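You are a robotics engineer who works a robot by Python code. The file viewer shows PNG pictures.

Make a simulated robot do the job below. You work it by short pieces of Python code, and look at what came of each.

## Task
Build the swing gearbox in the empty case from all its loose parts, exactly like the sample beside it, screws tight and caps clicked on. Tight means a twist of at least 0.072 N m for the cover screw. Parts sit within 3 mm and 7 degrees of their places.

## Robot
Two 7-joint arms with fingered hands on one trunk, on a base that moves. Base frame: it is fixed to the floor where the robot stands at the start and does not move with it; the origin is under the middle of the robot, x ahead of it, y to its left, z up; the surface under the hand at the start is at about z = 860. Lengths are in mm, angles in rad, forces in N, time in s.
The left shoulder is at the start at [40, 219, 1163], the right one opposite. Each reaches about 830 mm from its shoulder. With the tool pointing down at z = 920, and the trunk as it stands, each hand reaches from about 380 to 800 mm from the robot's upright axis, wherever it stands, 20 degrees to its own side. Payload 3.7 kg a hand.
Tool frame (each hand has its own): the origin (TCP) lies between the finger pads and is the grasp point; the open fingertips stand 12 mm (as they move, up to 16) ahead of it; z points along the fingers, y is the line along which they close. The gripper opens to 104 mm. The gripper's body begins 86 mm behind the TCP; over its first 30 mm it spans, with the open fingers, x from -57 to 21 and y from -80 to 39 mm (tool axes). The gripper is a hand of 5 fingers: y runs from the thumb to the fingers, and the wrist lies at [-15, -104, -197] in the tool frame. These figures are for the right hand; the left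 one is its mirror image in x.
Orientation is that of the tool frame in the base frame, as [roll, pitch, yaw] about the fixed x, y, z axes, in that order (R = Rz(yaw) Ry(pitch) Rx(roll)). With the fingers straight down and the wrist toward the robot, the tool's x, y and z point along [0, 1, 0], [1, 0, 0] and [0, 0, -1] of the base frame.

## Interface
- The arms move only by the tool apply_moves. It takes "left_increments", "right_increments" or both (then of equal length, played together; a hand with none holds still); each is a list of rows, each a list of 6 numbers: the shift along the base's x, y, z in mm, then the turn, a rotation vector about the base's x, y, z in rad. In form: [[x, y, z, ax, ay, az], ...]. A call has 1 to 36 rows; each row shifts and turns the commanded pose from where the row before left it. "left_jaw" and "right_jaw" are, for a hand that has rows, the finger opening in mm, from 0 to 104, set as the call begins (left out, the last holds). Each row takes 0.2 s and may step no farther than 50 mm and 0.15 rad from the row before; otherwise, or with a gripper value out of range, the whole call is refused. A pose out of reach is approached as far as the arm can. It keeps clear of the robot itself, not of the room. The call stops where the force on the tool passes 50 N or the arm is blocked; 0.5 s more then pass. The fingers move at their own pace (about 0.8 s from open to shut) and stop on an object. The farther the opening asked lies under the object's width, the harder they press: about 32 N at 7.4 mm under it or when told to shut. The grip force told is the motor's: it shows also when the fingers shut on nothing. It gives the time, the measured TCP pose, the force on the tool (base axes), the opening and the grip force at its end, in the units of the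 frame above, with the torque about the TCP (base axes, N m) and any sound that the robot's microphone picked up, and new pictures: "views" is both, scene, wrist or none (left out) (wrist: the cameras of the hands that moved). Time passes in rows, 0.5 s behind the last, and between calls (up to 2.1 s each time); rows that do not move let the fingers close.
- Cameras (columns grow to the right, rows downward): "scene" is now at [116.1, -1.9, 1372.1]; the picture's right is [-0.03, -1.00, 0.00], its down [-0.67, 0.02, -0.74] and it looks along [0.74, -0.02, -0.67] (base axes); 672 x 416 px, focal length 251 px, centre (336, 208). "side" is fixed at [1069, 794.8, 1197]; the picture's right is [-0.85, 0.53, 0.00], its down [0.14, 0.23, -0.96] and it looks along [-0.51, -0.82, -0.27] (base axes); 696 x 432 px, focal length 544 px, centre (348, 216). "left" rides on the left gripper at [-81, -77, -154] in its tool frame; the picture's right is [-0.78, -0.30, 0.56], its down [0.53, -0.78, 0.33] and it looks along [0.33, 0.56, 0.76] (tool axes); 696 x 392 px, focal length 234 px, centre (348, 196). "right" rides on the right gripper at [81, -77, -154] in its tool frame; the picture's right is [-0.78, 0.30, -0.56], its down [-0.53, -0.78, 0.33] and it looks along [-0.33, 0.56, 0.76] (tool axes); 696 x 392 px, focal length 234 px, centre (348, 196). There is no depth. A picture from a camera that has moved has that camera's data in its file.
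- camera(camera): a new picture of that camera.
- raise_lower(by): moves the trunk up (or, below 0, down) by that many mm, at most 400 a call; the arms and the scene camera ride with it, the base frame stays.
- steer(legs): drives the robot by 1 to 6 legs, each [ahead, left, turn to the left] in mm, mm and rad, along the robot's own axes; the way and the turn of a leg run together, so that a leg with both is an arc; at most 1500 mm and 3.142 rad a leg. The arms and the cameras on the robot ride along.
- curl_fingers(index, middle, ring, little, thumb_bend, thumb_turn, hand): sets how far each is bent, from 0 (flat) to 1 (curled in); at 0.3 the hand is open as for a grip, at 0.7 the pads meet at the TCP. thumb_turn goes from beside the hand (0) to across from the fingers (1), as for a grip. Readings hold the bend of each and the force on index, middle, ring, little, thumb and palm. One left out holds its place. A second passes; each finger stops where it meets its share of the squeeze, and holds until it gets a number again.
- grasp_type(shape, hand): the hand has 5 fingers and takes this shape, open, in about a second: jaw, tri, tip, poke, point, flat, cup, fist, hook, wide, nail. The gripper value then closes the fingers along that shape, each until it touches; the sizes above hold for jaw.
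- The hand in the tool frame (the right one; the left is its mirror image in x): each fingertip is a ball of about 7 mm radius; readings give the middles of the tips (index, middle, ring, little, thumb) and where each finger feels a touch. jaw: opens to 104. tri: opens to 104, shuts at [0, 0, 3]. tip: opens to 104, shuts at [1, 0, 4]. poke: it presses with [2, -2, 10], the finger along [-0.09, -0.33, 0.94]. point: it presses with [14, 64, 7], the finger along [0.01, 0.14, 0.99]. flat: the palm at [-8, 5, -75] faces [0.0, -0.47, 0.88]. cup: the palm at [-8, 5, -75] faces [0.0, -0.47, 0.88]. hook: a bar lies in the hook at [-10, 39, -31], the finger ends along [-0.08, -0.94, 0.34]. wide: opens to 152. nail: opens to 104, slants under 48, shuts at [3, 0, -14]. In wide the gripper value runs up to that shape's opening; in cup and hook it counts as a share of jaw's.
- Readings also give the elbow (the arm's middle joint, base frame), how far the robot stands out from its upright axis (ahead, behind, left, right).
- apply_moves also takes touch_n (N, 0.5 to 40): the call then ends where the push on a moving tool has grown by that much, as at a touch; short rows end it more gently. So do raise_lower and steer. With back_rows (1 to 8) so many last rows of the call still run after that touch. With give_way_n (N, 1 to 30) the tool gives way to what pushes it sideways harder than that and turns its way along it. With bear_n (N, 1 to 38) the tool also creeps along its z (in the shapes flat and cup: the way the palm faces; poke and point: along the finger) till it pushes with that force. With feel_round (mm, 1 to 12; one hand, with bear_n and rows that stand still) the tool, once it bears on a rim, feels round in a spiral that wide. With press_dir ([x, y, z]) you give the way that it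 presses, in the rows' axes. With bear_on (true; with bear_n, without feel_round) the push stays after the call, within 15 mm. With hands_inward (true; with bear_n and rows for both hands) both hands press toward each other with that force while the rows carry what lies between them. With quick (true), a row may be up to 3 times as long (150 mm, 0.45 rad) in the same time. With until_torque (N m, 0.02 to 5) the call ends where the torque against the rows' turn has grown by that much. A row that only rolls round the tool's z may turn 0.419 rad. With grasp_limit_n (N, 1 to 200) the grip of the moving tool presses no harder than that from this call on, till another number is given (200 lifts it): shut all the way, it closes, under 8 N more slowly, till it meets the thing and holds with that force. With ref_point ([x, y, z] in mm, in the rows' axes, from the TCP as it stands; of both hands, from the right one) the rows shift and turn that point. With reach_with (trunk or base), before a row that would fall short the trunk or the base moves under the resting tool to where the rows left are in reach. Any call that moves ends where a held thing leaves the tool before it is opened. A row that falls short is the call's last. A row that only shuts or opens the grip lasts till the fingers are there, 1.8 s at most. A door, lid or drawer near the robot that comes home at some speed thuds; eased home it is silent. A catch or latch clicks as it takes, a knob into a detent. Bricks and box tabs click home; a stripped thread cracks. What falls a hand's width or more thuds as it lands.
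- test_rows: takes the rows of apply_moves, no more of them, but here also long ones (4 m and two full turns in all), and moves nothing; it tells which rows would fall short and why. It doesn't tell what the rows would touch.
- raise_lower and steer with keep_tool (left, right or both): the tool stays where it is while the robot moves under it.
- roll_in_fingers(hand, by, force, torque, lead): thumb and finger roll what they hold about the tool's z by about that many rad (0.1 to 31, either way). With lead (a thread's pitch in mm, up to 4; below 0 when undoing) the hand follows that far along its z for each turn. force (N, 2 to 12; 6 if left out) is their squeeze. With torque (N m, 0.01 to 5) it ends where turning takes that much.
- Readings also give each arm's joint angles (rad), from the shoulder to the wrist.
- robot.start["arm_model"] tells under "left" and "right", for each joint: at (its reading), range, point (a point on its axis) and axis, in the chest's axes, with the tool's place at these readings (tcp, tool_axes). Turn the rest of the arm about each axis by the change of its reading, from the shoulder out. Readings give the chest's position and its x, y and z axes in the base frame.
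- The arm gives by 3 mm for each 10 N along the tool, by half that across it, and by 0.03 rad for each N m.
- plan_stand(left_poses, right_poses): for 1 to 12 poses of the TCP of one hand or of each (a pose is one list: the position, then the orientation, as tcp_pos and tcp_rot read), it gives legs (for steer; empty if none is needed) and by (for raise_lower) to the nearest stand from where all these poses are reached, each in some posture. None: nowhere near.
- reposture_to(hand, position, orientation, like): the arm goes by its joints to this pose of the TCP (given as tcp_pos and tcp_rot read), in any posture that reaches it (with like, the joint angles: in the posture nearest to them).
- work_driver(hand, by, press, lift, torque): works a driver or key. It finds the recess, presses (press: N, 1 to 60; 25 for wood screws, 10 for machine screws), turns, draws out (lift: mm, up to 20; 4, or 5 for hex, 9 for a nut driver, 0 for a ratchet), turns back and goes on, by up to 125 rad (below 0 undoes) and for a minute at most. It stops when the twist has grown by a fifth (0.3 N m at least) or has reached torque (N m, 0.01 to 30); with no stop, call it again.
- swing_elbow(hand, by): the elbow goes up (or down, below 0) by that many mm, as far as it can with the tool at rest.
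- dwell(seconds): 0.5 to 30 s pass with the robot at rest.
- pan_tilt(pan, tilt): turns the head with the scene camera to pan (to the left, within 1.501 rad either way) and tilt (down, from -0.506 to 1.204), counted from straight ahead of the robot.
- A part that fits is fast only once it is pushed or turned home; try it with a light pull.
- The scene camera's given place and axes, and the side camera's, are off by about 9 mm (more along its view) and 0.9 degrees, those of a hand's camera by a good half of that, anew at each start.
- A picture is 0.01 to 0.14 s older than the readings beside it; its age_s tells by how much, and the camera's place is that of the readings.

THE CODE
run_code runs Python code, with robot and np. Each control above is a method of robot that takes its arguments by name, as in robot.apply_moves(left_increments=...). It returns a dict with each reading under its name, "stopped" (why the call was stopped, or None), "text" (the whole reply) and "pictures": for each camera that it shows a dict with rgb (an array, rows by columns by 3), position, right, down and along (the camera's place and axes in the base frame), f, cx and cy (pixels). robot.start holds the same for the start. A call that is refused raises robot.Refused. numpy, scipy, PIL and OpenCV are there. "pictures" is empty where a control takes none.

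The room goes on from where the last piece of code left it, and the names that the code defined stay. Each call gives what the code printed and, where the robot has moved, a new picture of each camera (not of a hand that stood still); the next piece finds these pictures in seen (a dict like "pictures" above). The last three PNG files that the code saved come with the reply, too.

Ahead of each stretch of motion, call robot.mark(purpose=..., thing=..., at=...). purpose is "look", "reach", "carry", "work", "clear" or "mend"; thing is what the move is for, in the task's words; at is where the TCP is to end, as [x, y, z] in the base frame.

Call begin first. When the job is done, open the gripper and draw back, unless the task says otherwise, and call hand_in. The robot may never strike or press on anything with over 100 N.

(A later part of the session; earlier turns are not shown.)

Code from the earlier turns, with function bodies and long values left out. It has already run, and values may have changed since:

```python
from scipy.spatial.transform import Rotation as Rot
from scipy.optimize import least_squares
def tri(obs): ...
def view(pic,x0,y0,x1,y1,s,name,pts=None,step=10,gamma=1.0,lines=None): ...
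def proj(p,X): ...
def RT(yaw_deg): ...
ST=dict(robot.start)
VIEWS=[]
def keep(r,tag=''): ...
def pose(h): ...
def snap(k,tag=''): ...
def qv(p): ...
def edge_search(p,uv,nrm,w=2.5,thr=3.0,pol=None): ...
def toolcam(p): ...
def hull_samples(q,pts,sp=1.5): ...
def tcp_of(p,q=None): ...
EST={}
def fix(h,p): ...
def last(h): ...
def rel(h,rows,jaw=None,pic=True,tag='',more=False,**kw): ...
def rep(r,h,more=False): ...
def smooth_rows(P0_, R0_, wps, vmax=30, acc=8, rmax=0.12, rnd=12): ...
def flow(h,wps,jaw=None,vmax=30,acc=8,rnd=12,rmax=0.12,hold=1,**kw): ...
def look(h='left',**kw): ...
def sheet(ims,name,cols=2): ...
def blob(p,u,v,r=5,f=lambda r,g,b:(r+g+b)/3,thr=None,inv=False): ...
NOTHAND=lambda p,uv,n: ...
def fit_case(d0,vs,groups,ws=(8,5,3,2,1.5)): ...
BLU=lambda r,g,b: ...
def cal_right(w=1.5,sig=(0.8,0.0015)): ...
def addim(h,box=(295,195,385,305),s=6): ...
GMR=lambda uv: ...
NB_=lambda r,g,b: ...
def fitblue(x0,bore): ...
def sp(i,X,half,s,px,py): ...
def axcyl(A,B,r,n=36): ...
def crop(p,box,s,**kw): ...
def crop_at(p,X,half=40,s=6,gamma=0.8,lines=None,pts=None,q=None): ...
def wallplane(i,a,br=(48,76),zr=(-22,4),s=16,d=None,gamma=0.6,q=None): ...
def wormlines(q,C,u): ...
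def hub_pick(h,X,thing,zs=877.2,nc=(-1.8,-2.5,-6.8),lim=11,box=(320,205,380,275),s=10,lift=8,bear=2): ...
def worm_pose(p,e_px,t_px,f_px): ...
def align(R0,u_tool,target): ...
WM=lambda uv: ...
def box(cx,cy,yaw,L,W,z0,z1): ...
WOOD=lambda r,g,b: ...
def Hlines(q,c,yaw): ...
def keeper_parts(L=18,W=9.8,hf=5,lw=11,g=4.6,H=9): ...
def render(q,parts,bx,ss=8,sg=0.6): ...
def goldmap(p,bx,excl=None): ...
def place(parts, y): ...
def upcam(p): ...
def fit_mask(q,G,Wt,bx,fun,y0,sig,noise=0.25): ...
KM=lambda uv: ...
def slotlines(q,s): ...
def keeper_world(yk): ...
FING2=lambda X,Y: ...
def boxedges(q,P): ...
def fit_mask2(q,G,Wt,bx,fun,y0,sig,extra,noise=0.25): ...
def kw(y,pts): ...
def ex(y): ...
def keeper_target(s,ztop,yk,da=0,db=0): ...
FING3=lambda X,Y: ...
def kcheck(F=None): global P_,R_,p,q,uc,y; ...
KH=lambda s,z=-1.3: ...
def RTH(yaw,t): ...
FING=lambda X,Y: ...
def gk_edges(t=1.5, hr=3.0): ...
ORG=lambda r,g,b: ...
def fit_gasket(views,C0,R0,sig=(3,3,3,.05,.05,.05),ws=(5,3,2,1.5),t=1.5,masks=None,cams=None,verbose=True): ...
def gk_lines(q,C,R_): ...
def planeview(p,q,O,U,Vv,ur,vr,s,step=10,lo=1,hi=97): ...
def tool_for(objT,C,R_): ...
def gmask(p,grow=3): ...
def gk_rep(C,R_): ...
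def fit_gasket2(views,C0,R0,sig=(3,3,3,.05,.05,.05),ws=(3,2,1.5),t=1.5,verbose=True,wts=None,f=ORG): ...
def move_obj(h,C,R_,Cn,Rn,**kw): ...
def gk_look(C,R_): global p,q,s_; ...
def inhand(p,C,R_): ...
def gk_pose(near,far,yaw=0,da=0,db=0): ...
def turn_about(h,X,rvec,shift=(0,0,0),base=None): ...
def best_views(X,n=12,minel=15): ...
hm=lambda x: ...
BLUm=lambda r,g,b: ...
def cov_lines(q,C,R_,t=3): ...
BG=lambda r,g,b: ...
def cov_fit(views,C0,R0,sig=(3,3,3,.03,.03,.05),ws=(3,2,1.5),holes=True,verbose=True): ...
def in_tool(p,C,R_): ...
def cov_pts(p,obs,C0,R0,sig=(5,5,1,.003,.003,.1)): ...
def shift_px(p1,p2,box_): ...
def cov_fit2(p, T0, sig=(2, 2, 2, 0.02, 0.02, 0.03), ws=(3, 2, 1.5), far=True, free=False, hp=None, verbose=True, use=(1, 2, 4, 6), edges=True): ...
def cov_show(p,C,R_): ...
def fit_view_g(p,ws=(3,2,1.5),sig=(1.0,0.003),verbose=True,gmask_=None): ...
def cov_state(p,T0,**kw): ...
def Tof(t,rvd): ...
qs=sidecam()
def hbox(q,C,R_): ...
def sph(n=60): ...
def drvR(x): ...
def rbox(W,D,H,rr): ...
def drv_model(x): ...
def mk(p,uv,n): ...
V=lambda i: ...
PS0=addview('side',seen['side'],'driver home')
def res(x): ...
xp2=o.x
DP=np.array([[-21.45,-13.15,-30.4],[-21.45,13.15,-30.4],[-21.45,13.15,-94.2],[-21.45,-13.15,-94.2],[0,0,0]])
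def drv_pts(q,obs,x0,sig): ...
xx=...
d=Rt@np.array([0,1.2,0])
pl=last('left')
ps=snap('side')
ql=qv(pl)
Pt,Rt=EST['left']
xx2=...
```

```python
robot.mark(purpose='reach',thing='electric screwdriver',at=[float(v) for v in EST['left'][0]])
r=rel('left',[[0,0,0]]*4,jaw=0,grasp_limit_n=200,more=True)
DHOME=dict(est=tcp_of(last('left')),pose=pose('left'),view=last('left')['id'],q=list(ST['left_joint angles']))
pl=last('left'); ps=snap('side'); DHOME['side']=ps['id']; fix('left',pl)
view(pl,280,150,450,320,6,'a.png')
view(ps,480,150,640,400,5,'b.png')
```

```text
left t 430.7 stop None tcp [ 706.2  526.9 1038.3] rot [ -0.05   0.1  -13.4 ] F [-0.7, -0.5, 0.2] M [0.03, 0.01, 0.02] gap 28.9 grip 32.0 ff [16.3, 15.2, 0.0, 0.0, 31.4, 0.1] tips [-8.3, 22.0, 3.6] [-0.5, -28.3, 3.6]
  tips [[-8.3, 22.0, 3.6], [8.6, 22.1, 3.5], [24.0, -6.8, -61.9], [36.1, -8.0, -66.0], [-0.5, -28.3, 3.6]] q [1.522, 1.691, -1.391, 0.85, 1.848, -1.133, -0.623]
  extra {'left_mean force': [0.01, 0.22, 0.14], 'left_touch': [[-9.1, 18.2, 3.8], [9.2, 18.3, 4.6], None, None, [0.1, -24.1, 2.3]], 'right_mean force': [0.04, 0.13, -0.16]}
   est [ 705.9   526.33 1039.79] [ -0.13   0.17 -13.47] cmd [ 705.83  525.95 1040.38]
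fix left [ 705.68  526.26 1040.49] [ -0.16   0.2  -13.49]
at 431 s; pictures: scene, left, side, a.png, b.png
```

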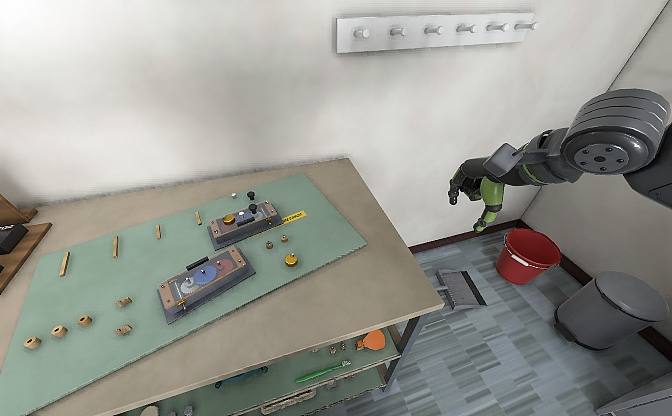

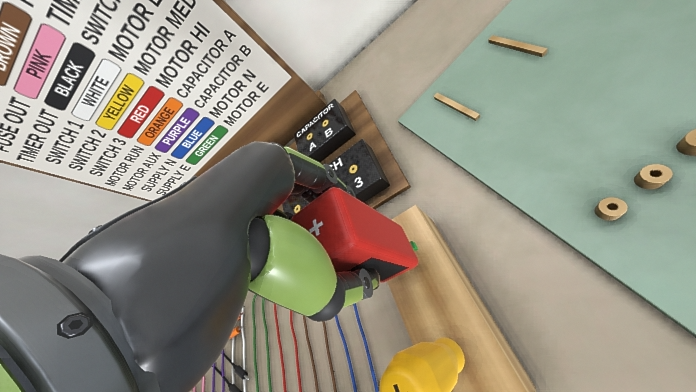

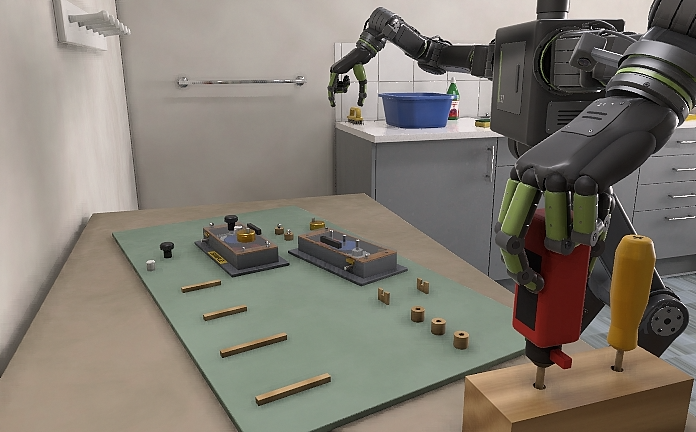

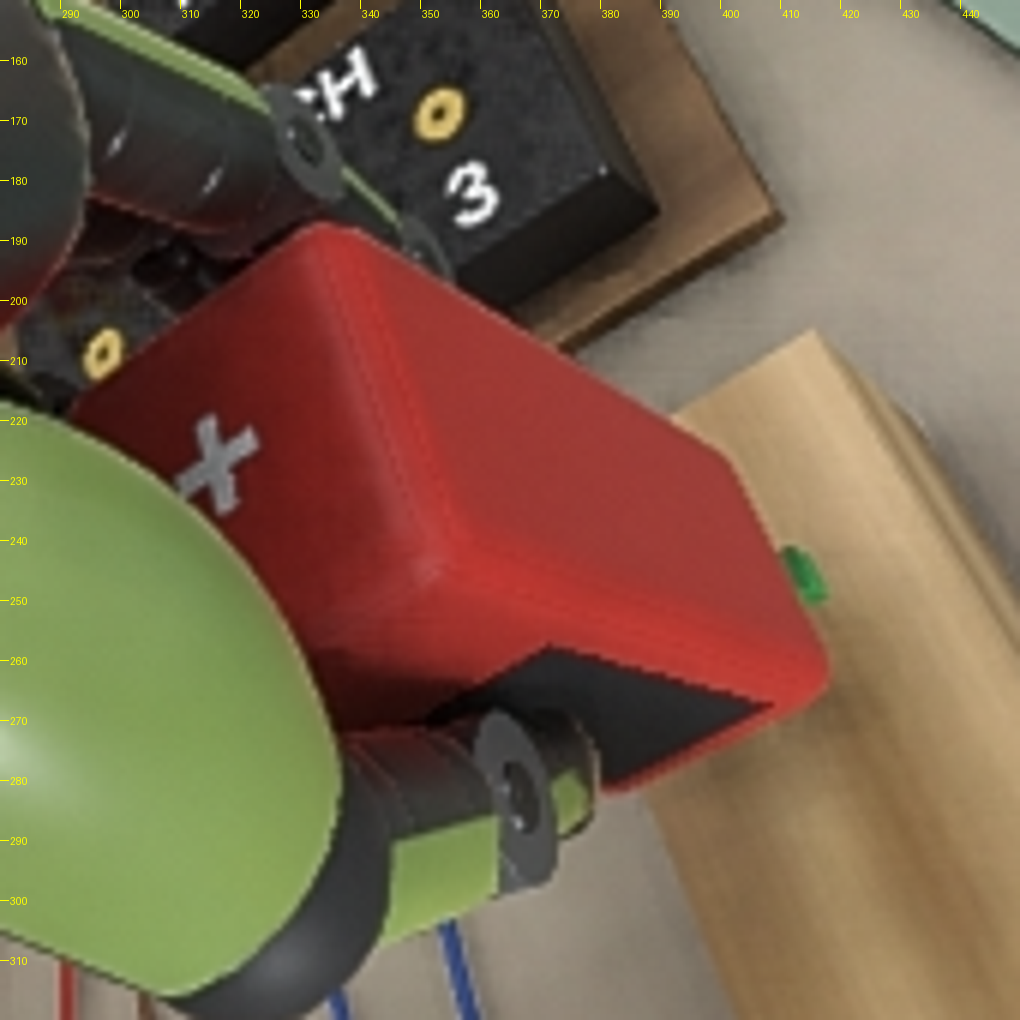

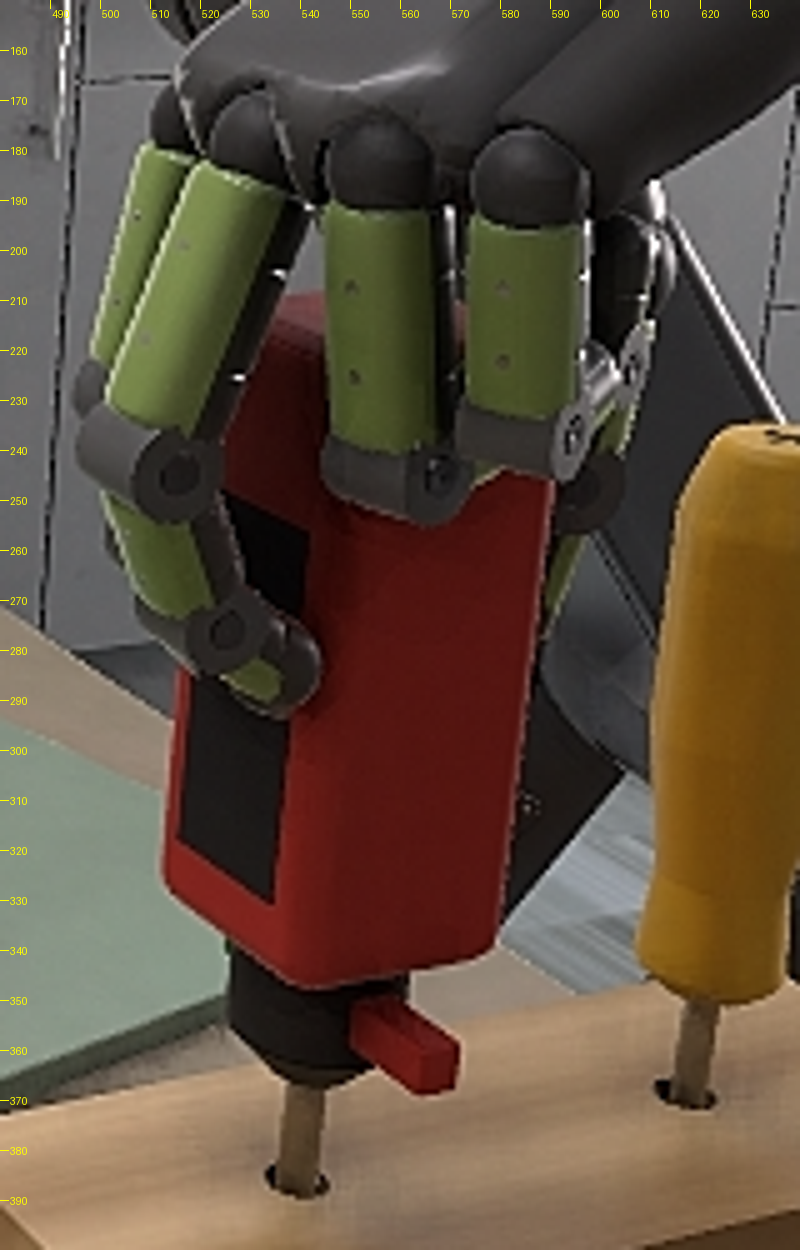

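```python
P0,R0=EST['left']
robot.mark(purpose='carry',thing='electric screwdriver',at=[float(P0[0]),float(P0[1]),float(P0[2]+74)])
r=flow('left',[(P0+[0,0,74],None)],vmax=14,acc=4,hold=1,more=True)
pl=last('left'); ps=snap('side'); fix('left',pl)
view(pl,280,150,450,320,6,'a.png')
view(ps,480,150,640,400,5,'b.png')
```

```text
rows 9
left t 432.7 stop None tcp [ 706.6  529.9 1112.7] rot [ -0.16   0.11 -13.51] F [-0.4, 0.1, -3.1] M [0.04, -0.03, 0.0] gap 28.1 grip 31.9 ff [15.5, 15.7, 0.0, 0.0, 31.2, 0.1] tips [-8.3, 22.0, 3.6] [-0.5, -28.3, 3.6]
  tips [[-8.3, 22.0, 3.6], [7.5, 21.5, 4.2], [24.7, -4.5, -64.7], [36.9, -4.7, -70.0], [-0.5, -28.3, 3.6]] q [1.627, 1.6, -1.077, 0.756, 1.524, -1.405, -0.599]
  extra {'left_touch': [[-9.5, 17.5, 4.5], [8.1, 18.1, 4.4], None, None, [-0.4, -24.2, 2.5]]}
   est [ 707.44  529.1  1113.18] [ -0.17   0.12 -13.42] cmd [ 705.68  526.26 1114.49]
fix left [ 708.29  528.3  1113.67] [ -0.18   0.13 -13.34]
at 433 s; pictures: scene, left, side, a.png, b.png
```

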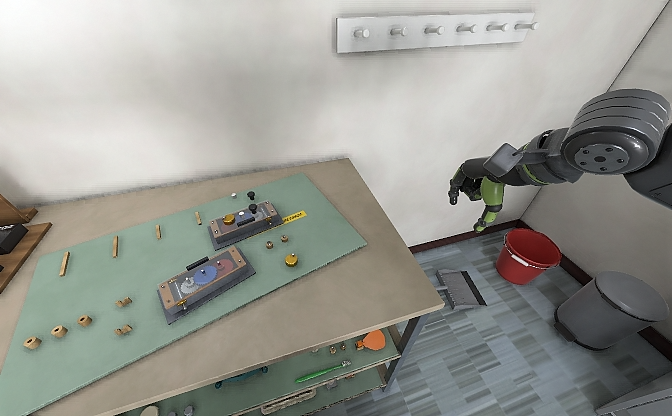

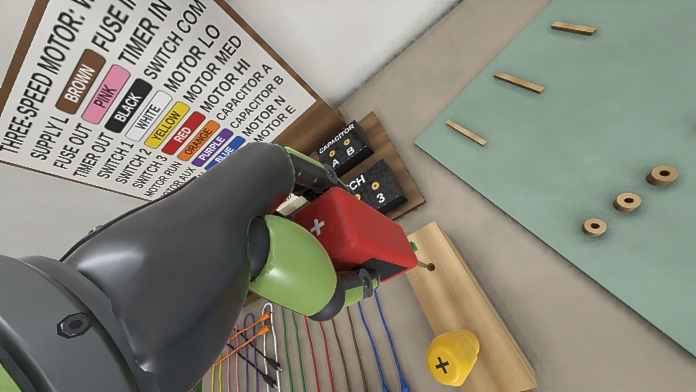

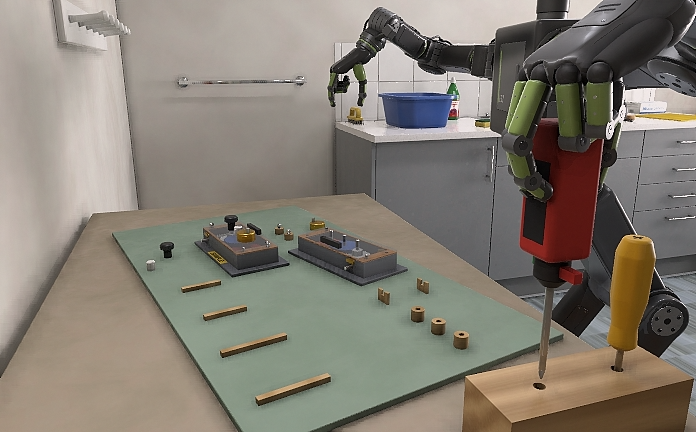

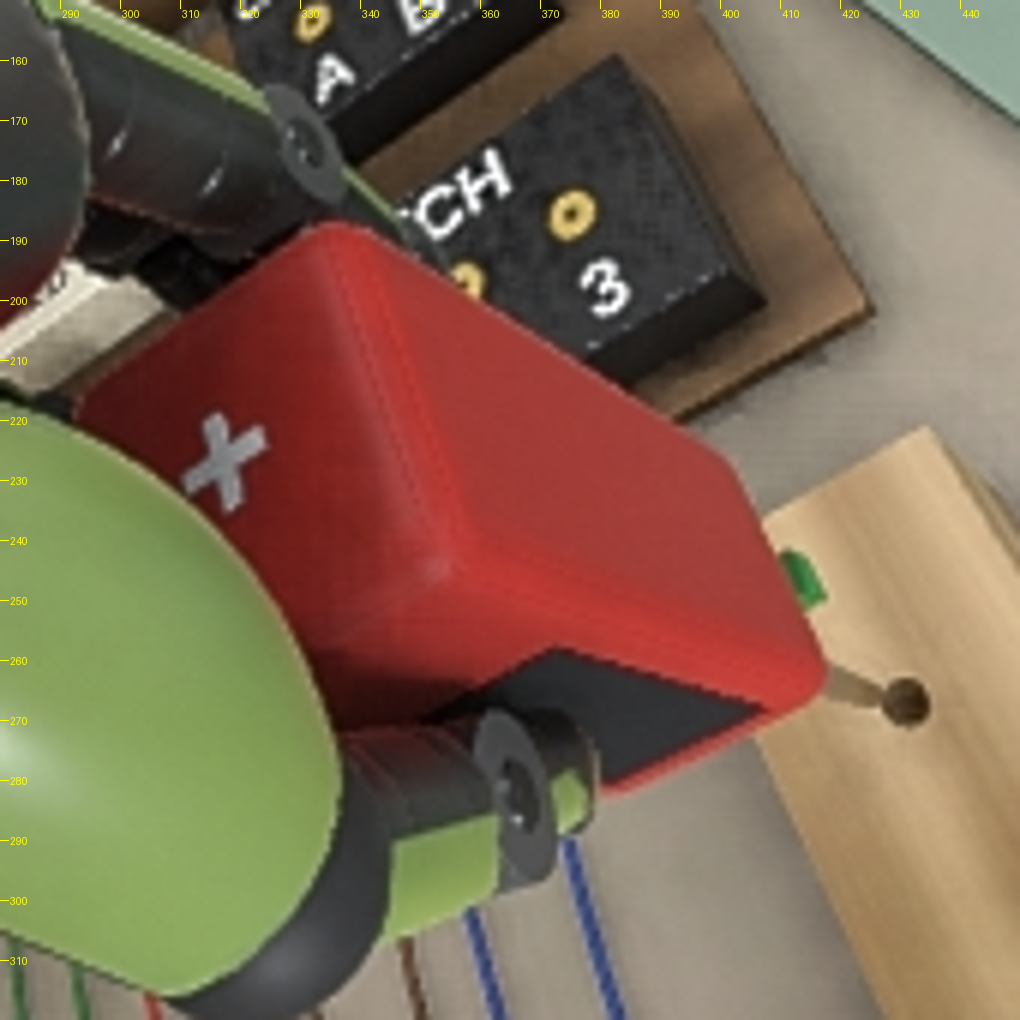

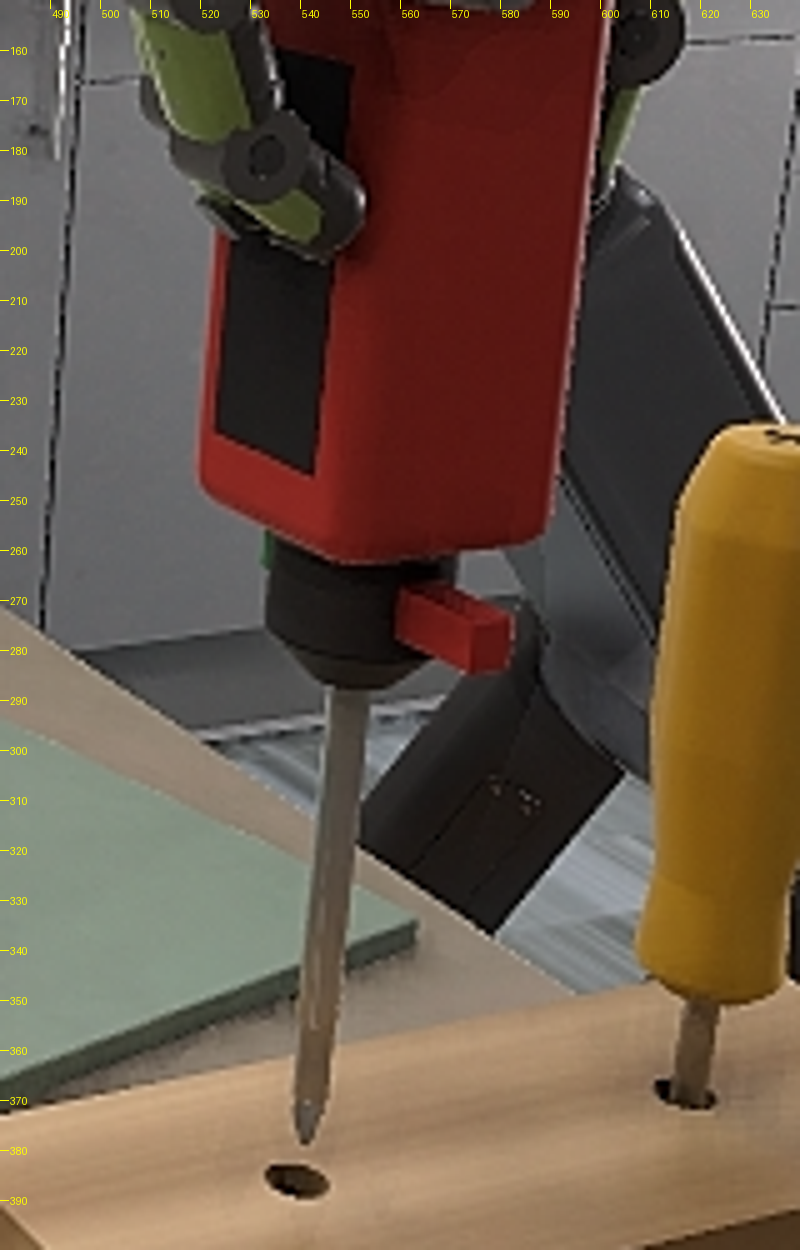

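```python
ql=qv(pl); Pt,Rt=EST['left']; DOUT=dict(view=pl['id'],side=ps['id'],est=EST['left'],pose=pose('left'))
Hh,e=tri([(ql,431,267),(qs,539.4+2.4,386)]); print('hole',Hh,e)
def res(x):
    R_=drvR(x); C=x[:3]; L=x[6]; f=lambda P_: np.array(P_,float)@R_.T+C; W=42.9;pw=13.15;z1=-30.4;z2=-94.2
    r=[proj(ql,f([[-W/2,-pw,z1],[-W/2,-pw,z2],[0,0,0],[0,0,-L]]))-[[372.7,257.7],[408,268],[317.5,226.7],[427.3,266.6]],
       proj(qs,f([[W/2,pw,z1],[W/2,pw,z2],[W/2,-pw,z2],[0,0,-L]]))-[[550.5,163],[542.7,244.7],[523,236.3],[541,378.8]]+x[7:9]]
    return np.r_[np.concatenate(r).ravel()/0.4,(x[7:9]-[-2.4,0])/1.5]
o=least_squares(res,np.r_[705,525,1159,0,0,-.23,222,-2.4,0],x_scale=[1,1,1,.01,.01,.01,1,1,1]); x=o.x
print(x,np.degrees(x[3:6]),(o.fun*.4).round(1))
TIP=Rt.T@(x[:3]-x[6]*drvR(x)[:,2]-Pt); TOP=Rt.T@(x[:3]-Pt); print('tip',TIP,'top',TOP,'world tip',x[:3]-x[6]*drvR(x)[:,2])
LD=x[6]
tc=toolcam(pl)
view(pl,405,245,445,285,24,'a.png',pts=proj(tc,np.array([TIP,TIP+(TOP-TIP)*8/LD,TIP+(TOP-TIP)*25/LD])))
view(ps,520,345,565,395,20,'b.png')
```

```text
hole [704.51 523.3  930.36] [[0.0, 0.1], [-0.2, -0.1]]
[ 705.49  523.91 1159.45    0.01   -0.     -0.26  221.35   -2.02   -1.08] [  0.44  -0.25 -14.84] [-0.3  0.2  0.6  0.2 -0.  -0.3 -0.3 -0.2  0.2 -0.   0.1  0.6 -0.5 -0.6  0.1  0.1  0.1 -0.3]
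tip [ -2.45  -0.83 175.58] top [ -5.07  -1.8  -45.77] world tip [706.45 525.59 938.1 ]
at 433 s; pictures: a.png, b.png
```

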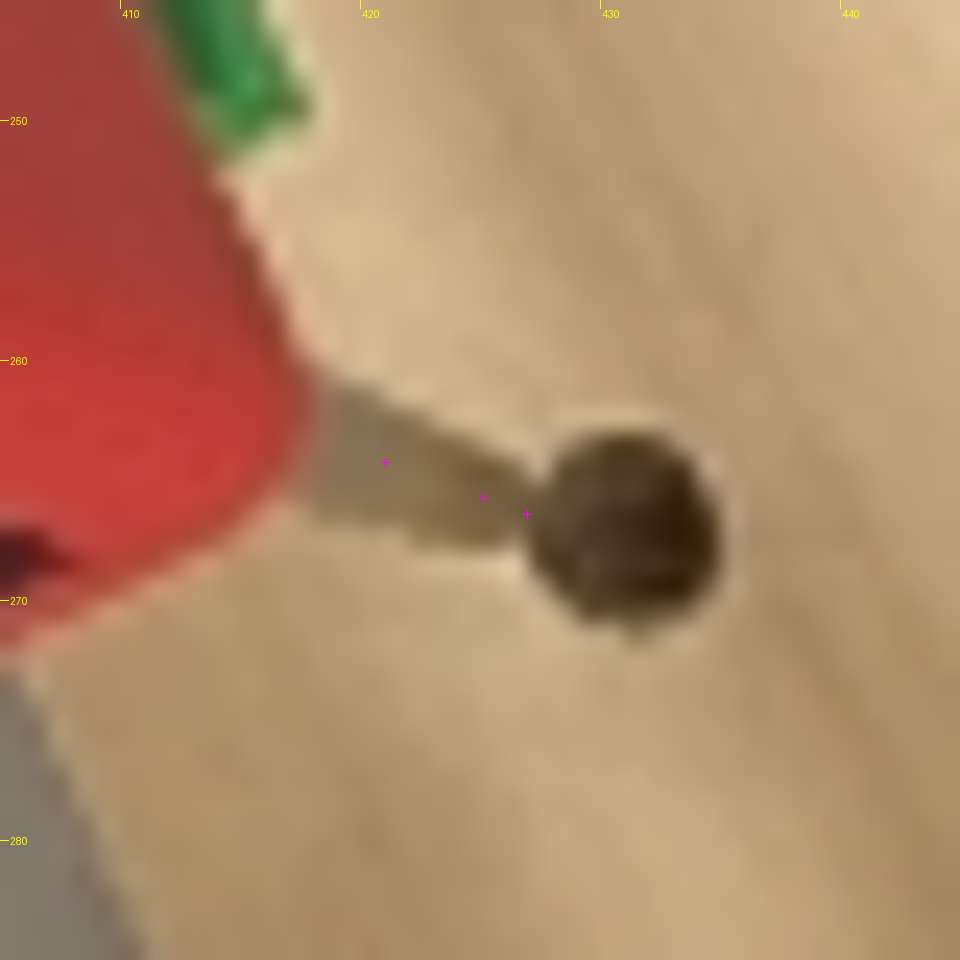

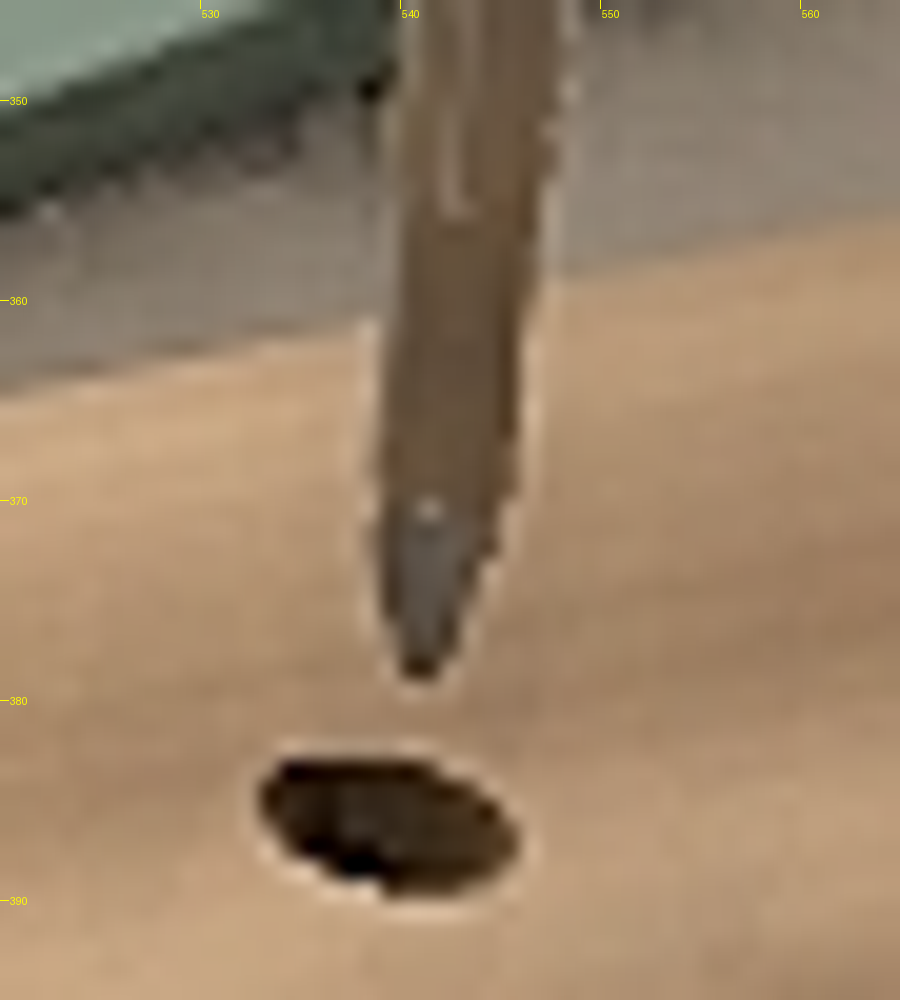

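```python
RS=RT(-38)
def tcp_for(T,R_=None):
    R_=RS if R_ is None else R_
    return np.array(T,float)-R_@TIP
S1=np.array([628.2,-141.1,889.4]); S2=np.array([628.0,-185.9,889.5])
P0,R0=EST['left']
wps=[(P0+[0,-6,16],None),(tcp_for([690,400,958],RT(-17)),RT(-17)),(tcp_for([640,-70,950]),RS),(tcp_for([S1[0],S1[1],925]),RS),(tcp_for(S1+[0,0,11]),RS)]
rows=smooth_rows(P0,R0,wps,40,8,0.12,16); print(len(rows))
t=robot.test_rows(left_increments=[list(map(float,x)) for x in rows]); print(t['text'][:80])
robot.mark(purpose='reach',thing='cover screw',at=[float(v) for v in wps[-1][0]])
if 'every row' in t['text']:
    r=flow('left',wps,vmax=40,acc=8,rnd=16,hold=2,more=True)
    pl=last('left'); ps=snap('side'); look('left',groups=['base','vert'])
    Pt,Rt=EST['left']; Tw=Pt+Rt@TIP; print('tip',Tw,Tw-S1)
    ql=qv(pl)
    sheet([crop_at(pl,S1+[0,0,5],20,20,pts=proj(ql,np.array([Tw,S1]))),crop_at(ps,S1+[0,0,8],20,20,q=qs,pts=proj(qs,np.array([Tw,S1])))],'a.png',2)
    view(pl,280,150,450,320,6,'b.png')
```

```text
22
every row is in reach
left fingertips at the last pose, as now bent (base frame)
rows 24
left t 438.3 stop None tcp [ 628.1 -139.5 1073.2] rot [  0.34  -0.28 -37.8 ] F [-0.2, -0.2, -3.5] M [0.01, -0.04, -0.04] gap 27.8 grip 32.1 ff [14.6, 16.1, 0.0, 0.0, 30.7, 0.0] tips [-8.1, 21.8, 4.2] [-0.4, -29.0, 2.8]
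  tips [[-8.1, 21.8, 4.2], [7.5, 21.5, 4.2], [24.9, -4.7, -64.5], [36.9, -4.7, -70.0], [-0.4, -29.0, 2.8]] q [1.609, 0.752, -1.401, 1.717, 1.141, -1.319, 0.845]
  extra {'left_mean force': [-0.32, 0.07, -3.25], 'left_touch': [[-7.7, 18.6, 3.9], [7.8, 18.4, 3.7], None, None, [-1.0, -24.2, 3.5]], 'right_mean force': [-0.01, -0.11, -0.03]}
   est [ 627.78 -139.56 1072.87] [  0.31  -0.28 -37.88] cmd [ 630.36 -139.68 1075.98]
view 290 left n 49 med 0.31 e [1.   0.29 0.73] [ 0.63 -1.16  0.3 ]
fix left [ 628.62 -139.22 1073.39] [  0.34  -0.33 -37.94]
tip [ 627.72 -140.    897.81] [-0.48  1.1   8.41]
at 438 s; pictures: scene, left, side, a.png, b.png
```

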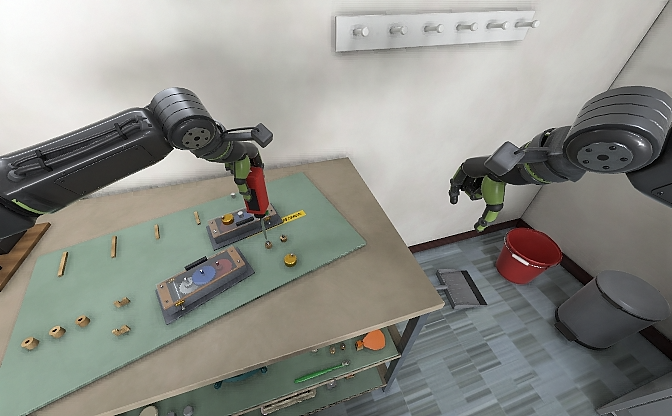

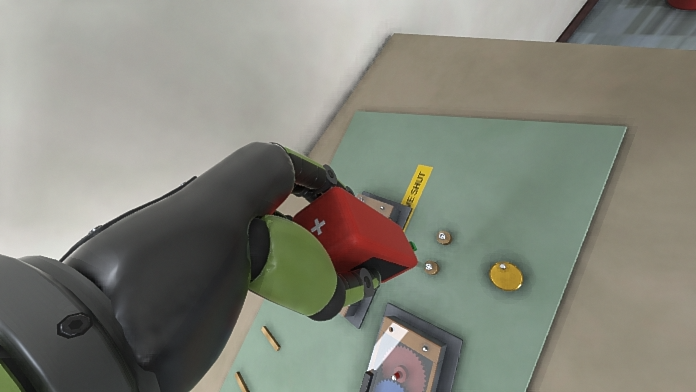

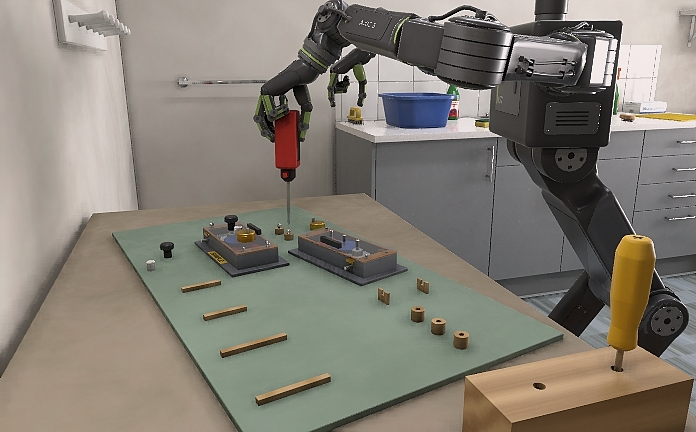

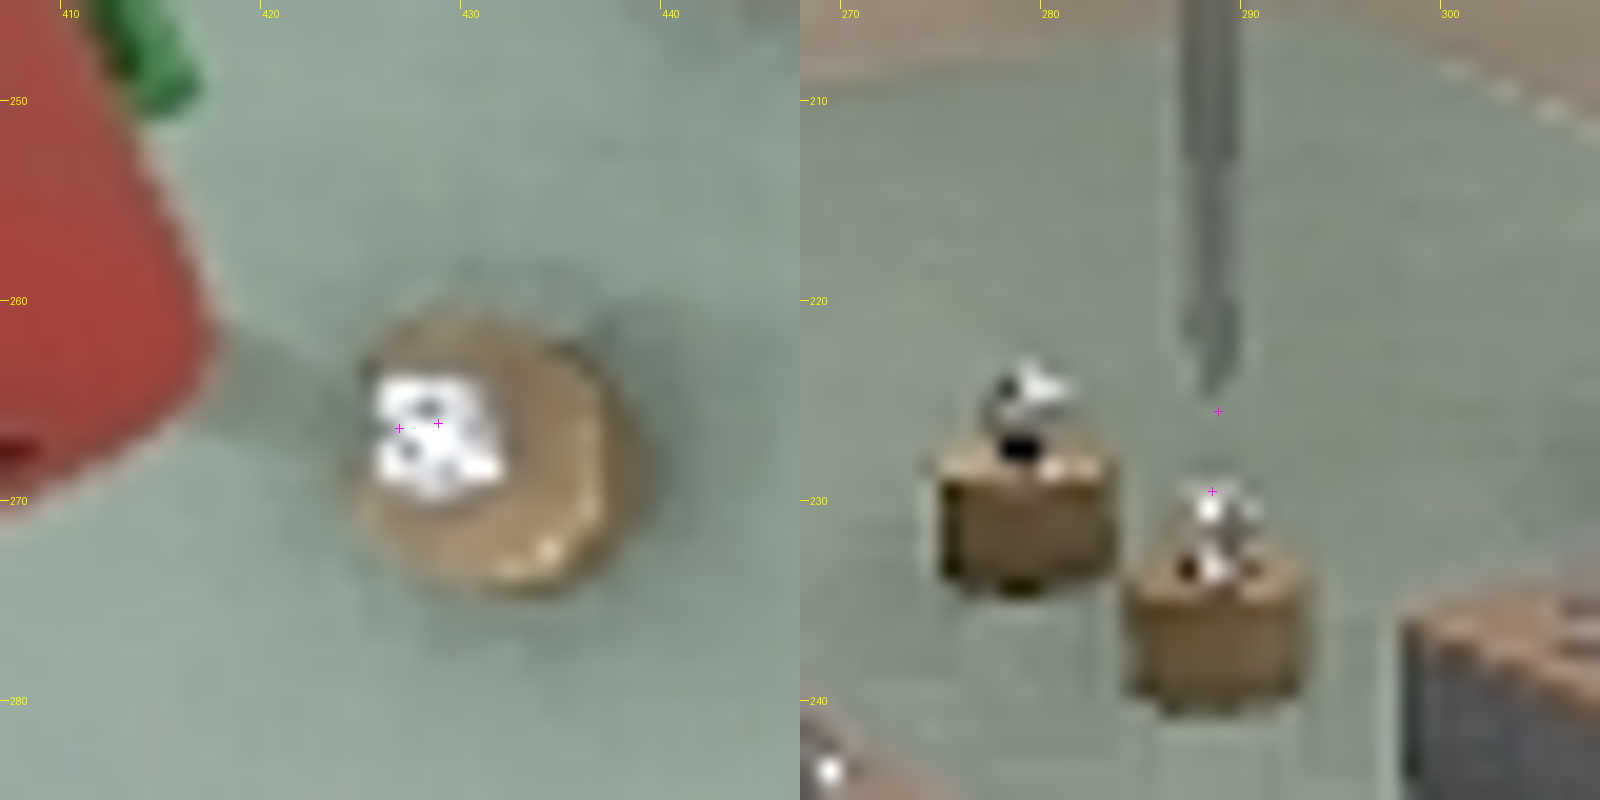

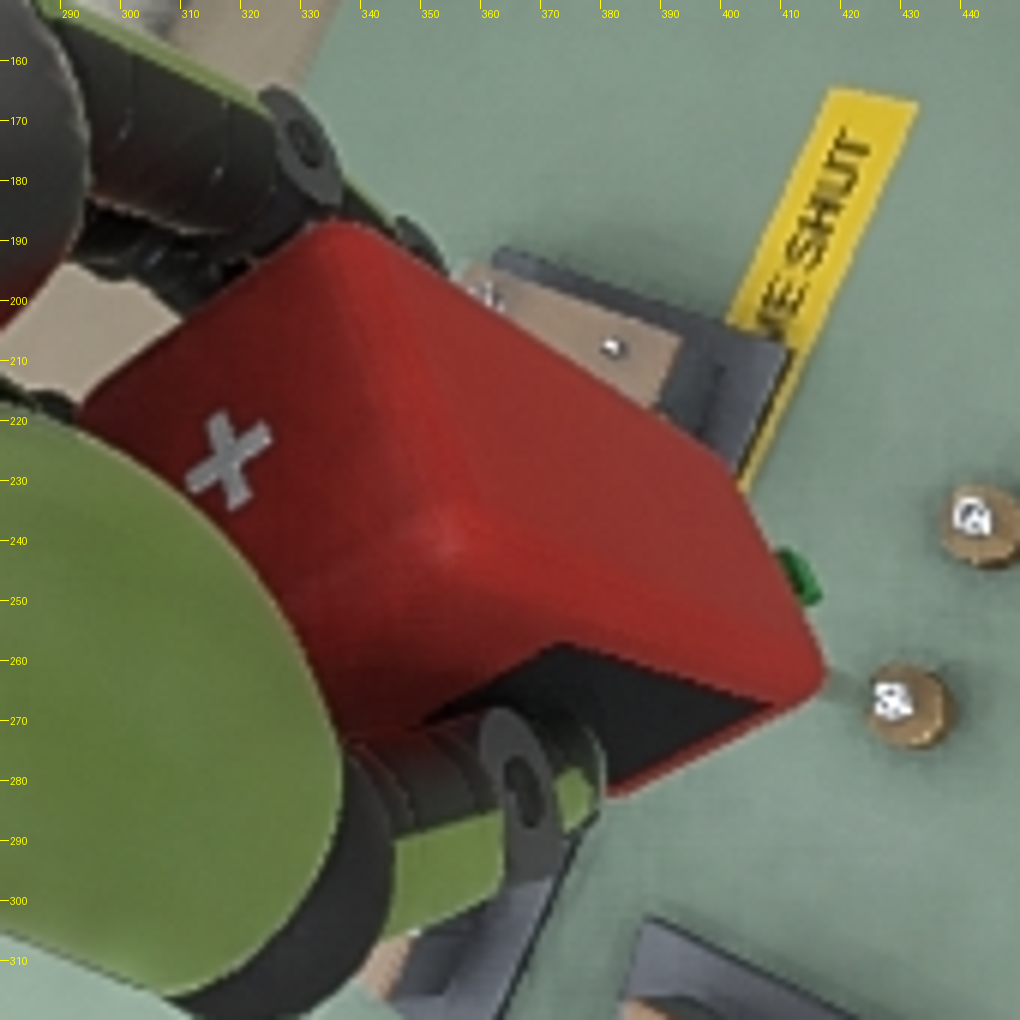

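```python
pref=VIEWS[DOUT['view']]; TCAM=toolcam(pref)
Pt0,Rt0=DOUT['est']; RDT=Rt0.T@drvR(x); TOP0=TOP.copy(); TIP0=TIP.copy()
# 3-D edge samples of the driver (driver frame, origin at top middle) that the hand camera sees free
def drv_edges():
    E=[]
    B=rbox(42,40,108,5)+[0,0,-54]; W=B@RDT.T+TOP0; uv=proj(TCAM,W)
    s,n=hull_samples(TCAM,W,1.5)
    for (u,v),nn in zip(s,n):
        ok=(v<212 and 300<u<340) or (u>360 and v<238) or (u>410 and v>254) or (u>386 and v>268)
        if ok:
            k=np.argsort(-(uv@nn))[:40]; tg=np.array([-nn[1],nn[0]]); a=k[np.argmin(uv[k]@tg)]; b=k[np.argmax(uv[k]@tg)]
            ta,tb=uv[a]@tg,uv[b]@tg; t=np.clip((np.array([u,v])@tg-ta)/(tb-ta+1e-6),0,1); E.append((B[a]+(B[b]-B[a])*t,np.array([u,v]),nn,0))
    for a,b in ((DP[0],DP[3]),(DP[0],DP[0]+[0,12,0]),(DP[3],DP[2])):
        for t in np.linspace(.12,.88,14):
            X_=a+(b-a)*t; uv_=proj(TCAM,np.array([X_,X_+(b-a)*.01])@RDT.T+TOP0); tg=uv_[1]-uv_[0]; tg/=np.linalg.norm(tg); nn=np.array([-tg[1],tg[0]])
            c=proj(TCAM,DP[:4].mean(0)@RDT.T+TOP0)[0]; nn*=np.sign((c-uv_[0])@nn); E.append((X_,uv_[0],nn,1))
    return [np.array(t) for t in zip(*E)]
EX,EU,EN,EK=drv_edges()
def edge_meas(p):
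    im=np.asarray(p['rgb'],float); g=np.clip((im[...,0]-np.maximum(im[...,1],im[...,2])-25)/60,0,1)*200
    off,ok,st=edge_search({'rgb':np.dstack([g]*3)},EU,EN,5,pol=np.full(len(EU),-1)); return off,ok
def cross_px(p):
    im=np.asarray(p['rgb'],float)[212:242,304:332,1]; m=np.clip(im-np.median(im)-15,0,None); m[(np.mgrid[212:242,304:332][0]-np.mgrid[212:242,304:332][1]*0.85)>-28]=0
    m=np.minimum(m,np.percentile(m[m>0],60)); yy,xx_=np.mgrid[212:242,304:332]; return np.array([(m*xx_).sum(),(m*yy).sum()])/m.sum()+.5
OFF0,OK0=edge_meas(pref); CR0=cross_px(pref); GP=np.array([-4.4,-1.6,3.5])
def drv_hand(p,verbose=True):
    off,ok=edge_meas(p); ok=ok&OK0; W=EX@RDT.T+TOP0; u0=proj(TCAM,W); cr=cross_px(p)-CR0
    mv=lambda z,X_:(X_-GP)@Rot.from_rotvec(z[3:]).as_matrix().T+GP+z[:3]
    def res(z):
        r=(((proj(TCAM,mv(z,W))-u0)*EN).sum(1)-(off-OFF0))[ok]/0.25
        return np.r_[np.sign(r)*np.sqrt(2*np.log1p(r**2/2))*0.6,(proj(TCAM,mv(z,TOP0))[0]-proj(TCAM,TOP0)[0]-cr)/0.15,z/np.array([1,.7,2,.02,.05,.05])]
    o=least_squares(res,np.zeros(6),x_scale=[1,1,1,.01,.01,.01]); z=o.x; tip,top=mv(z,TIP0),mv(z,TOP0)
    if verbose: print('in hand: shift',z[:3],'rot',np.degrees(z[3:]),'tip',tip,'n',ok.sum(),'med',np.median(abs(o.fun)).round(2))
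    return tip,top
print(CR0,len(EX))
for i in (DHOME['view'],DOUT['view'],pl['id']): drv_hand(VIEWS[i])
view(pl,280,170,450,300,7,'a.png',pts=EU+EN*edge_meas(pl)[0][:,None])
```

```text
[315.63 229.19] 147
in hand: shift [ 0.29  0.04 -0.04] rot [ 0.13 -0.58 -0.74] tip [ -3.91  -1.21 175.55] n 147 med 0.26
in hand: shift [0. 0. 0.] rot [0. 0. 0.] tip [ -2.45  -0.83 175.58] n 147 med 0.0
in hand: shift [0.86 0.87 1.51] rot [-0.28  0.23 -1.72] tip [ -0.86   0.8  177.08] n 147 med 0.42
at 438 s; pictures: a.png
```

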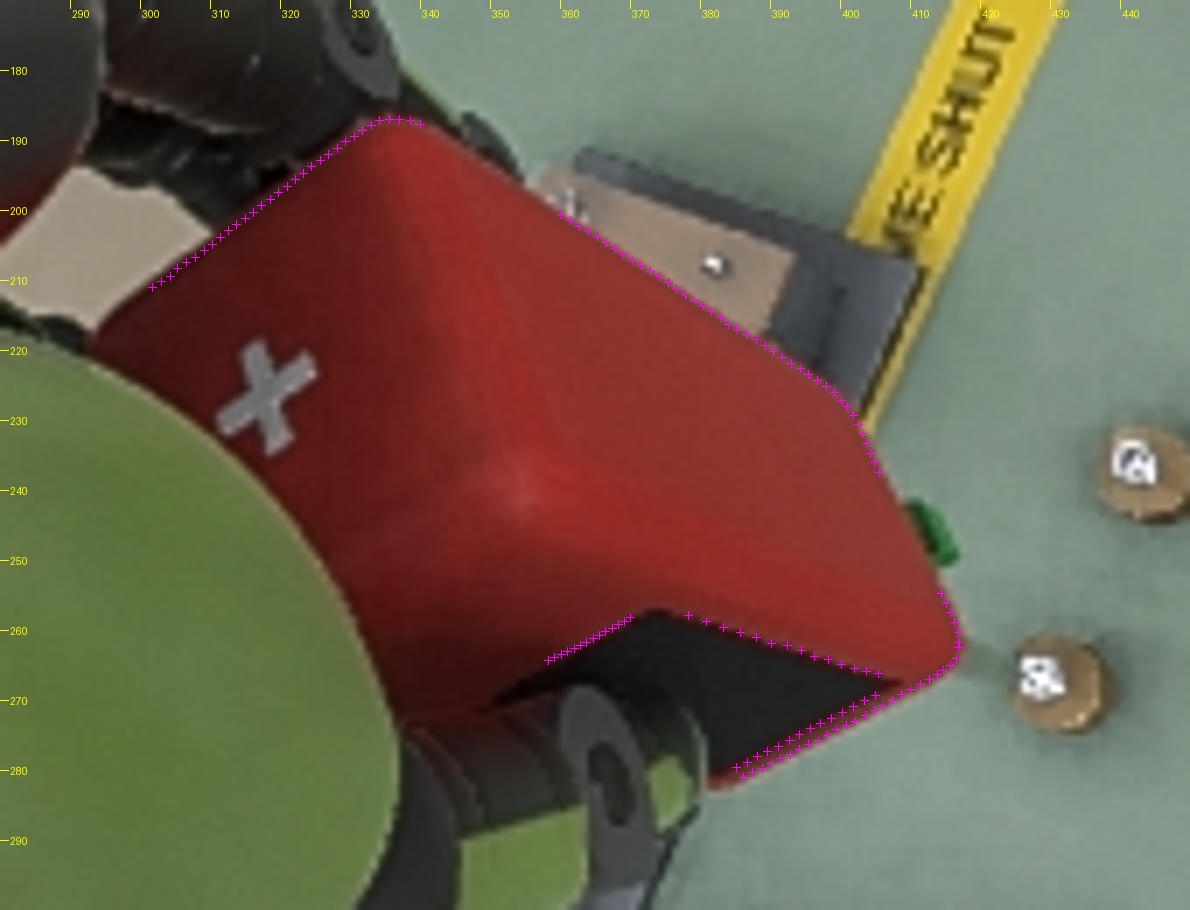

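```python
def cross_px(p):
    im=np.asarray(p['rgb'],float)[210:244,300:336]; yy,xx_=np.mgrid[210:244,300:336]
    g=im[...,2]/(im[...,0]+8); m=np.clip((g-0.4)/0.4,0,1)*(im[...,1]<im[...,2]*1.2+4)*((xx_-318)**2+(yy-226.5)**2<11.5**2)
    m[(yy-233)>(xx_-308)*1.0]=0
    return np.array([(m*xx_).sum(),(m*yy).sum()])/m.sum()+.5
CR0=cross_px(pref); print(CR0,cross_px(pl))
def drv_hand(p,verbose=True,sz=0.4,z0=0):
    off,ok=edge_meas(p); ok=ok&OK0; W=EX@RDT.T+TOP0; u0=proj(TCAM,W); cr=cross_px(p)-CR0
    mv=lambda z,X_:(X_-GP)@Rot.from_rotvec(z[3:6]).as_matrix().T+GP+z[:3]
    def res(z):
        r=(((proj(TCAM,mv(z,W))-u0)*EN).sum(1)+z[6+EK]-(off-OFF0))[ok]/0.25
        return np.r_[np.sign(r)*np.sqrt(2*np.log1p(r**2/2))*0.4,(proj(TCAM,mv(z,TOP0))[0]-proj(TCAM,TOP0)[0]-cr)/0.15,(z-[0,0,z0,0,0,0,0,0])/np.array([.7,.3,sz,.02,.05,.05,.4,.4])]
    o=least_squares(res,np.zeros(8),x_scale=[1,1,1,.01,.01,.01,1,1]); z=o.x; tip,top=mv(z,TIP0),mv(z,TOP0)
    if verbose: print('in hand: shift',z[:3],'rot',np.degrees(z[3:6]),'bias',z[6:],'tip',tip,'med',np.median(abs(o.fun)).round(2))
    return tip,top
for i in (DHOME['view'],pl['id']): tip,top=drv_hand(VIEWS[i])
Pt,Rt=EST['left']; Tw=Pt+Rt@tip; print(Tw-S1, proj(qs,Tw), proj(qs,S1))
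# bit axis in the side picture
def bit_side(ps,Tw,ax,rng=(8,30)):
    im=np.asarray(ps['rgb'],float).mean(2); out=[]
    for s_ in np.arange(rng[0],rng[1],2.):
        u,v=proj(qs,Tw+ax*s_)[0]; iv=int(v); us=np.arange(int(u)-5,int(u)+6); row=im[iv,us]; bg=np.median(np.r_[row[:2],row[-2:]]); w=np.clip(abs(row-bg)-4,0,None)
        if w.sum()>0: out.append((w*(us+.5)).sum()/w.sum()-u)
    return np.array(out)
ax=Rt@(top-tip)/LD; print(bit_side(ps,Tw,ax).round(2))
print('screw in left',proj(qv(pl),S1),blob(pl,428.8,266.6,4.5))
```

```text
[317.41 226.81] [318.09 226.58]
in hand: shift [ 0.34  0.03 -0.09] rot [ 0.12 -0.68 -0.69] bias [ 0.01 -0.04] tip [ -4.13  -1.17 175.5 ] med 0.15
in hand: shift [-0.12  0.1   0.09] rot [-0.25  0.4  -1.25] bias [-0.54 -0.39] tip [ -1.36  -0.04 175.65] med 0.18
[0.83 1.47 8.35] [[288.42 225.75]] [[288.61 229.58]]
[0.16 0.25 0.12 0.13 0.24 0.21 0.16 0.1  0.2  0.23 0.25]
screw in left [[428.92 266.17]] (np.float64(428.82148131387254), np.float64(266.9845949776973))
at 438 s; pictures: none, as the robot has not moved
```

```python
TIP=tip.copy()
P0=EST['left'][0]
robot.mark(purpose='reach',thing='cover screw',at=[float(P0[0]-.6),float(P0[1]-.7),float(P0[2]-12)])
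r=rel('left',[[-0.6,-0.7,-3.5]],pic=False)
r=keep(robot.work_driver(hand='left',by=1,press=6,lift=20)); print(r['text'][:700]); rep(r,'left',True)
EST['left']=pose('left')
pl=snap('left'); ps=snap('side'); look('left',groups=['base','vert']); tip,top=drv_hand(pl)
Pt,Rt=EST['left']; Tw=Pt+Rt@tip; print('tip',Tw,Tw-S1); ql=qv(pl)
sheet([crop_at(pl,S1+[0,0,5],20,20,pts=proj(ql,np.array([Tw,S1]))),crop_at(ps,S1+[0,0,12],20,20,q=qs,pts=proj(qs,np.array([Tw,S1])))],'a.png',2)
```

```text
left t 439.4 stop None tcp [ 627.7 -138.7 1069.4] rot [  0.34  -0.28 -37.8 ] F [0.9, 0.8, -2.6] M [0.01, -0.01, 0.0] gap 27.8 grip 32.4 ff [14.6, 16.2, 0.1, 0.0, 30.7, 0.0] tips [-8.1, 21.8, 4.2] [-0.4, -29.0, 2.8]
  extra {'left_touch': [[-8.2, 17.9, 3.6], [7.7, 17.8, 3.7], None, None, [-0.9, -23.7, 3.7]]}
   est [ 627.86 -139.31 1069.65] [  0.34  -0.3  -37.87] cmd [ 628.02 -139.92 1069.89]
clock: 532.8
left_tcp_pos: [628.7, -139.0, 1099.3]
left_tcp_rot: [3.13, -0.009, 0.909]
left_contact_force: [-0.1, -0.8, -3.3]
left_mean force: [0.15, -0.09, -3.11]
left_moment: [0.01, -0.02, 0.01]
left_finger_gap: 27.9
left_grasp_force: 31.9
left_shape: tri
left_bend: [0.59, 0.59, 1.0, 1.0, 0.55, 1.0]
left_finger forces: [14.7, 15.9, 0.0, 0.0, 30.8, 0.1]
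left_fingertips: [[-8.1, 21.8, 4.2], [8.0, 21.0, 4.5], [24.9, -4.7, -64.5], [36.9, -4.7, -70.0], [-0.4, -29.0, 2.8]]
left_touch: [[-7.8, 18.3, 4.1], [8.4, 17.1, 3.8], -, -, [-0.8, -23.5, 2.9]]
left_joint angles: [1.042, 0.276, -0.358, 1.705, 0.487, -1.929, 0.323]
left_elbow: [475.8, 102.8, 1065.0]
right_tcp_pos: [311.7, -439.4, 1106.0]
right
left t 532.8 stop nothing hangs on the bit tcp [ 628.7 -139.  1099.3] rot [  0.28  -0.81 -37.92] F [-0.1, -0.8, -3.3] M [0.01, -0.02, 0.01] gap 27.9 grip 31.9 ff [14.7, 15.9, 0.0, 0.0, 30.8, 0.1] tips [-8.1, 21.8, 4.2] [-0.4, -29.0, 2.8]
  tips [[-8.1, 21.8, 4.2], [8.0, 21.0, 4.5], [24.9, -4.7, -64.5], [36.9, -4.7, -70.0], [-0.4, -29.0, 2.8]] q [1.042, 0.276, -0.358, 1.705, 0.487, -1.929, 0.323]
  extra {'left_mean force': [0.15, -0.09, -3.11], 'left_touch': [[-7.8, 18.3, 4.1], [8.4, 17.1, 3.8], None, None, [-0.8, -23.5, 2.9]], 'right_mean force': [0.09, -0.03, 0.2], 'turned': 0.0}
view 292 left n 54 med 0.3 e [0.18 0.29 1.05] [ 0.63 -0.71  0.13]
fix left [ 627.8  -139.66 1101.78] [  0.32  -0.85 -37.91]
in hand: shift [-0.09  0.12  0.15] rot [-0.18  0.96 -1.05] bias [-0.51 -0.47] tip [  0.36  -0.24 175.68] med 0.19
tip [ 630.58 -139.14  926.11] [ 2.38  1.96 36.71]
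at 533 s; pictures: scene, left, side, a.png
```

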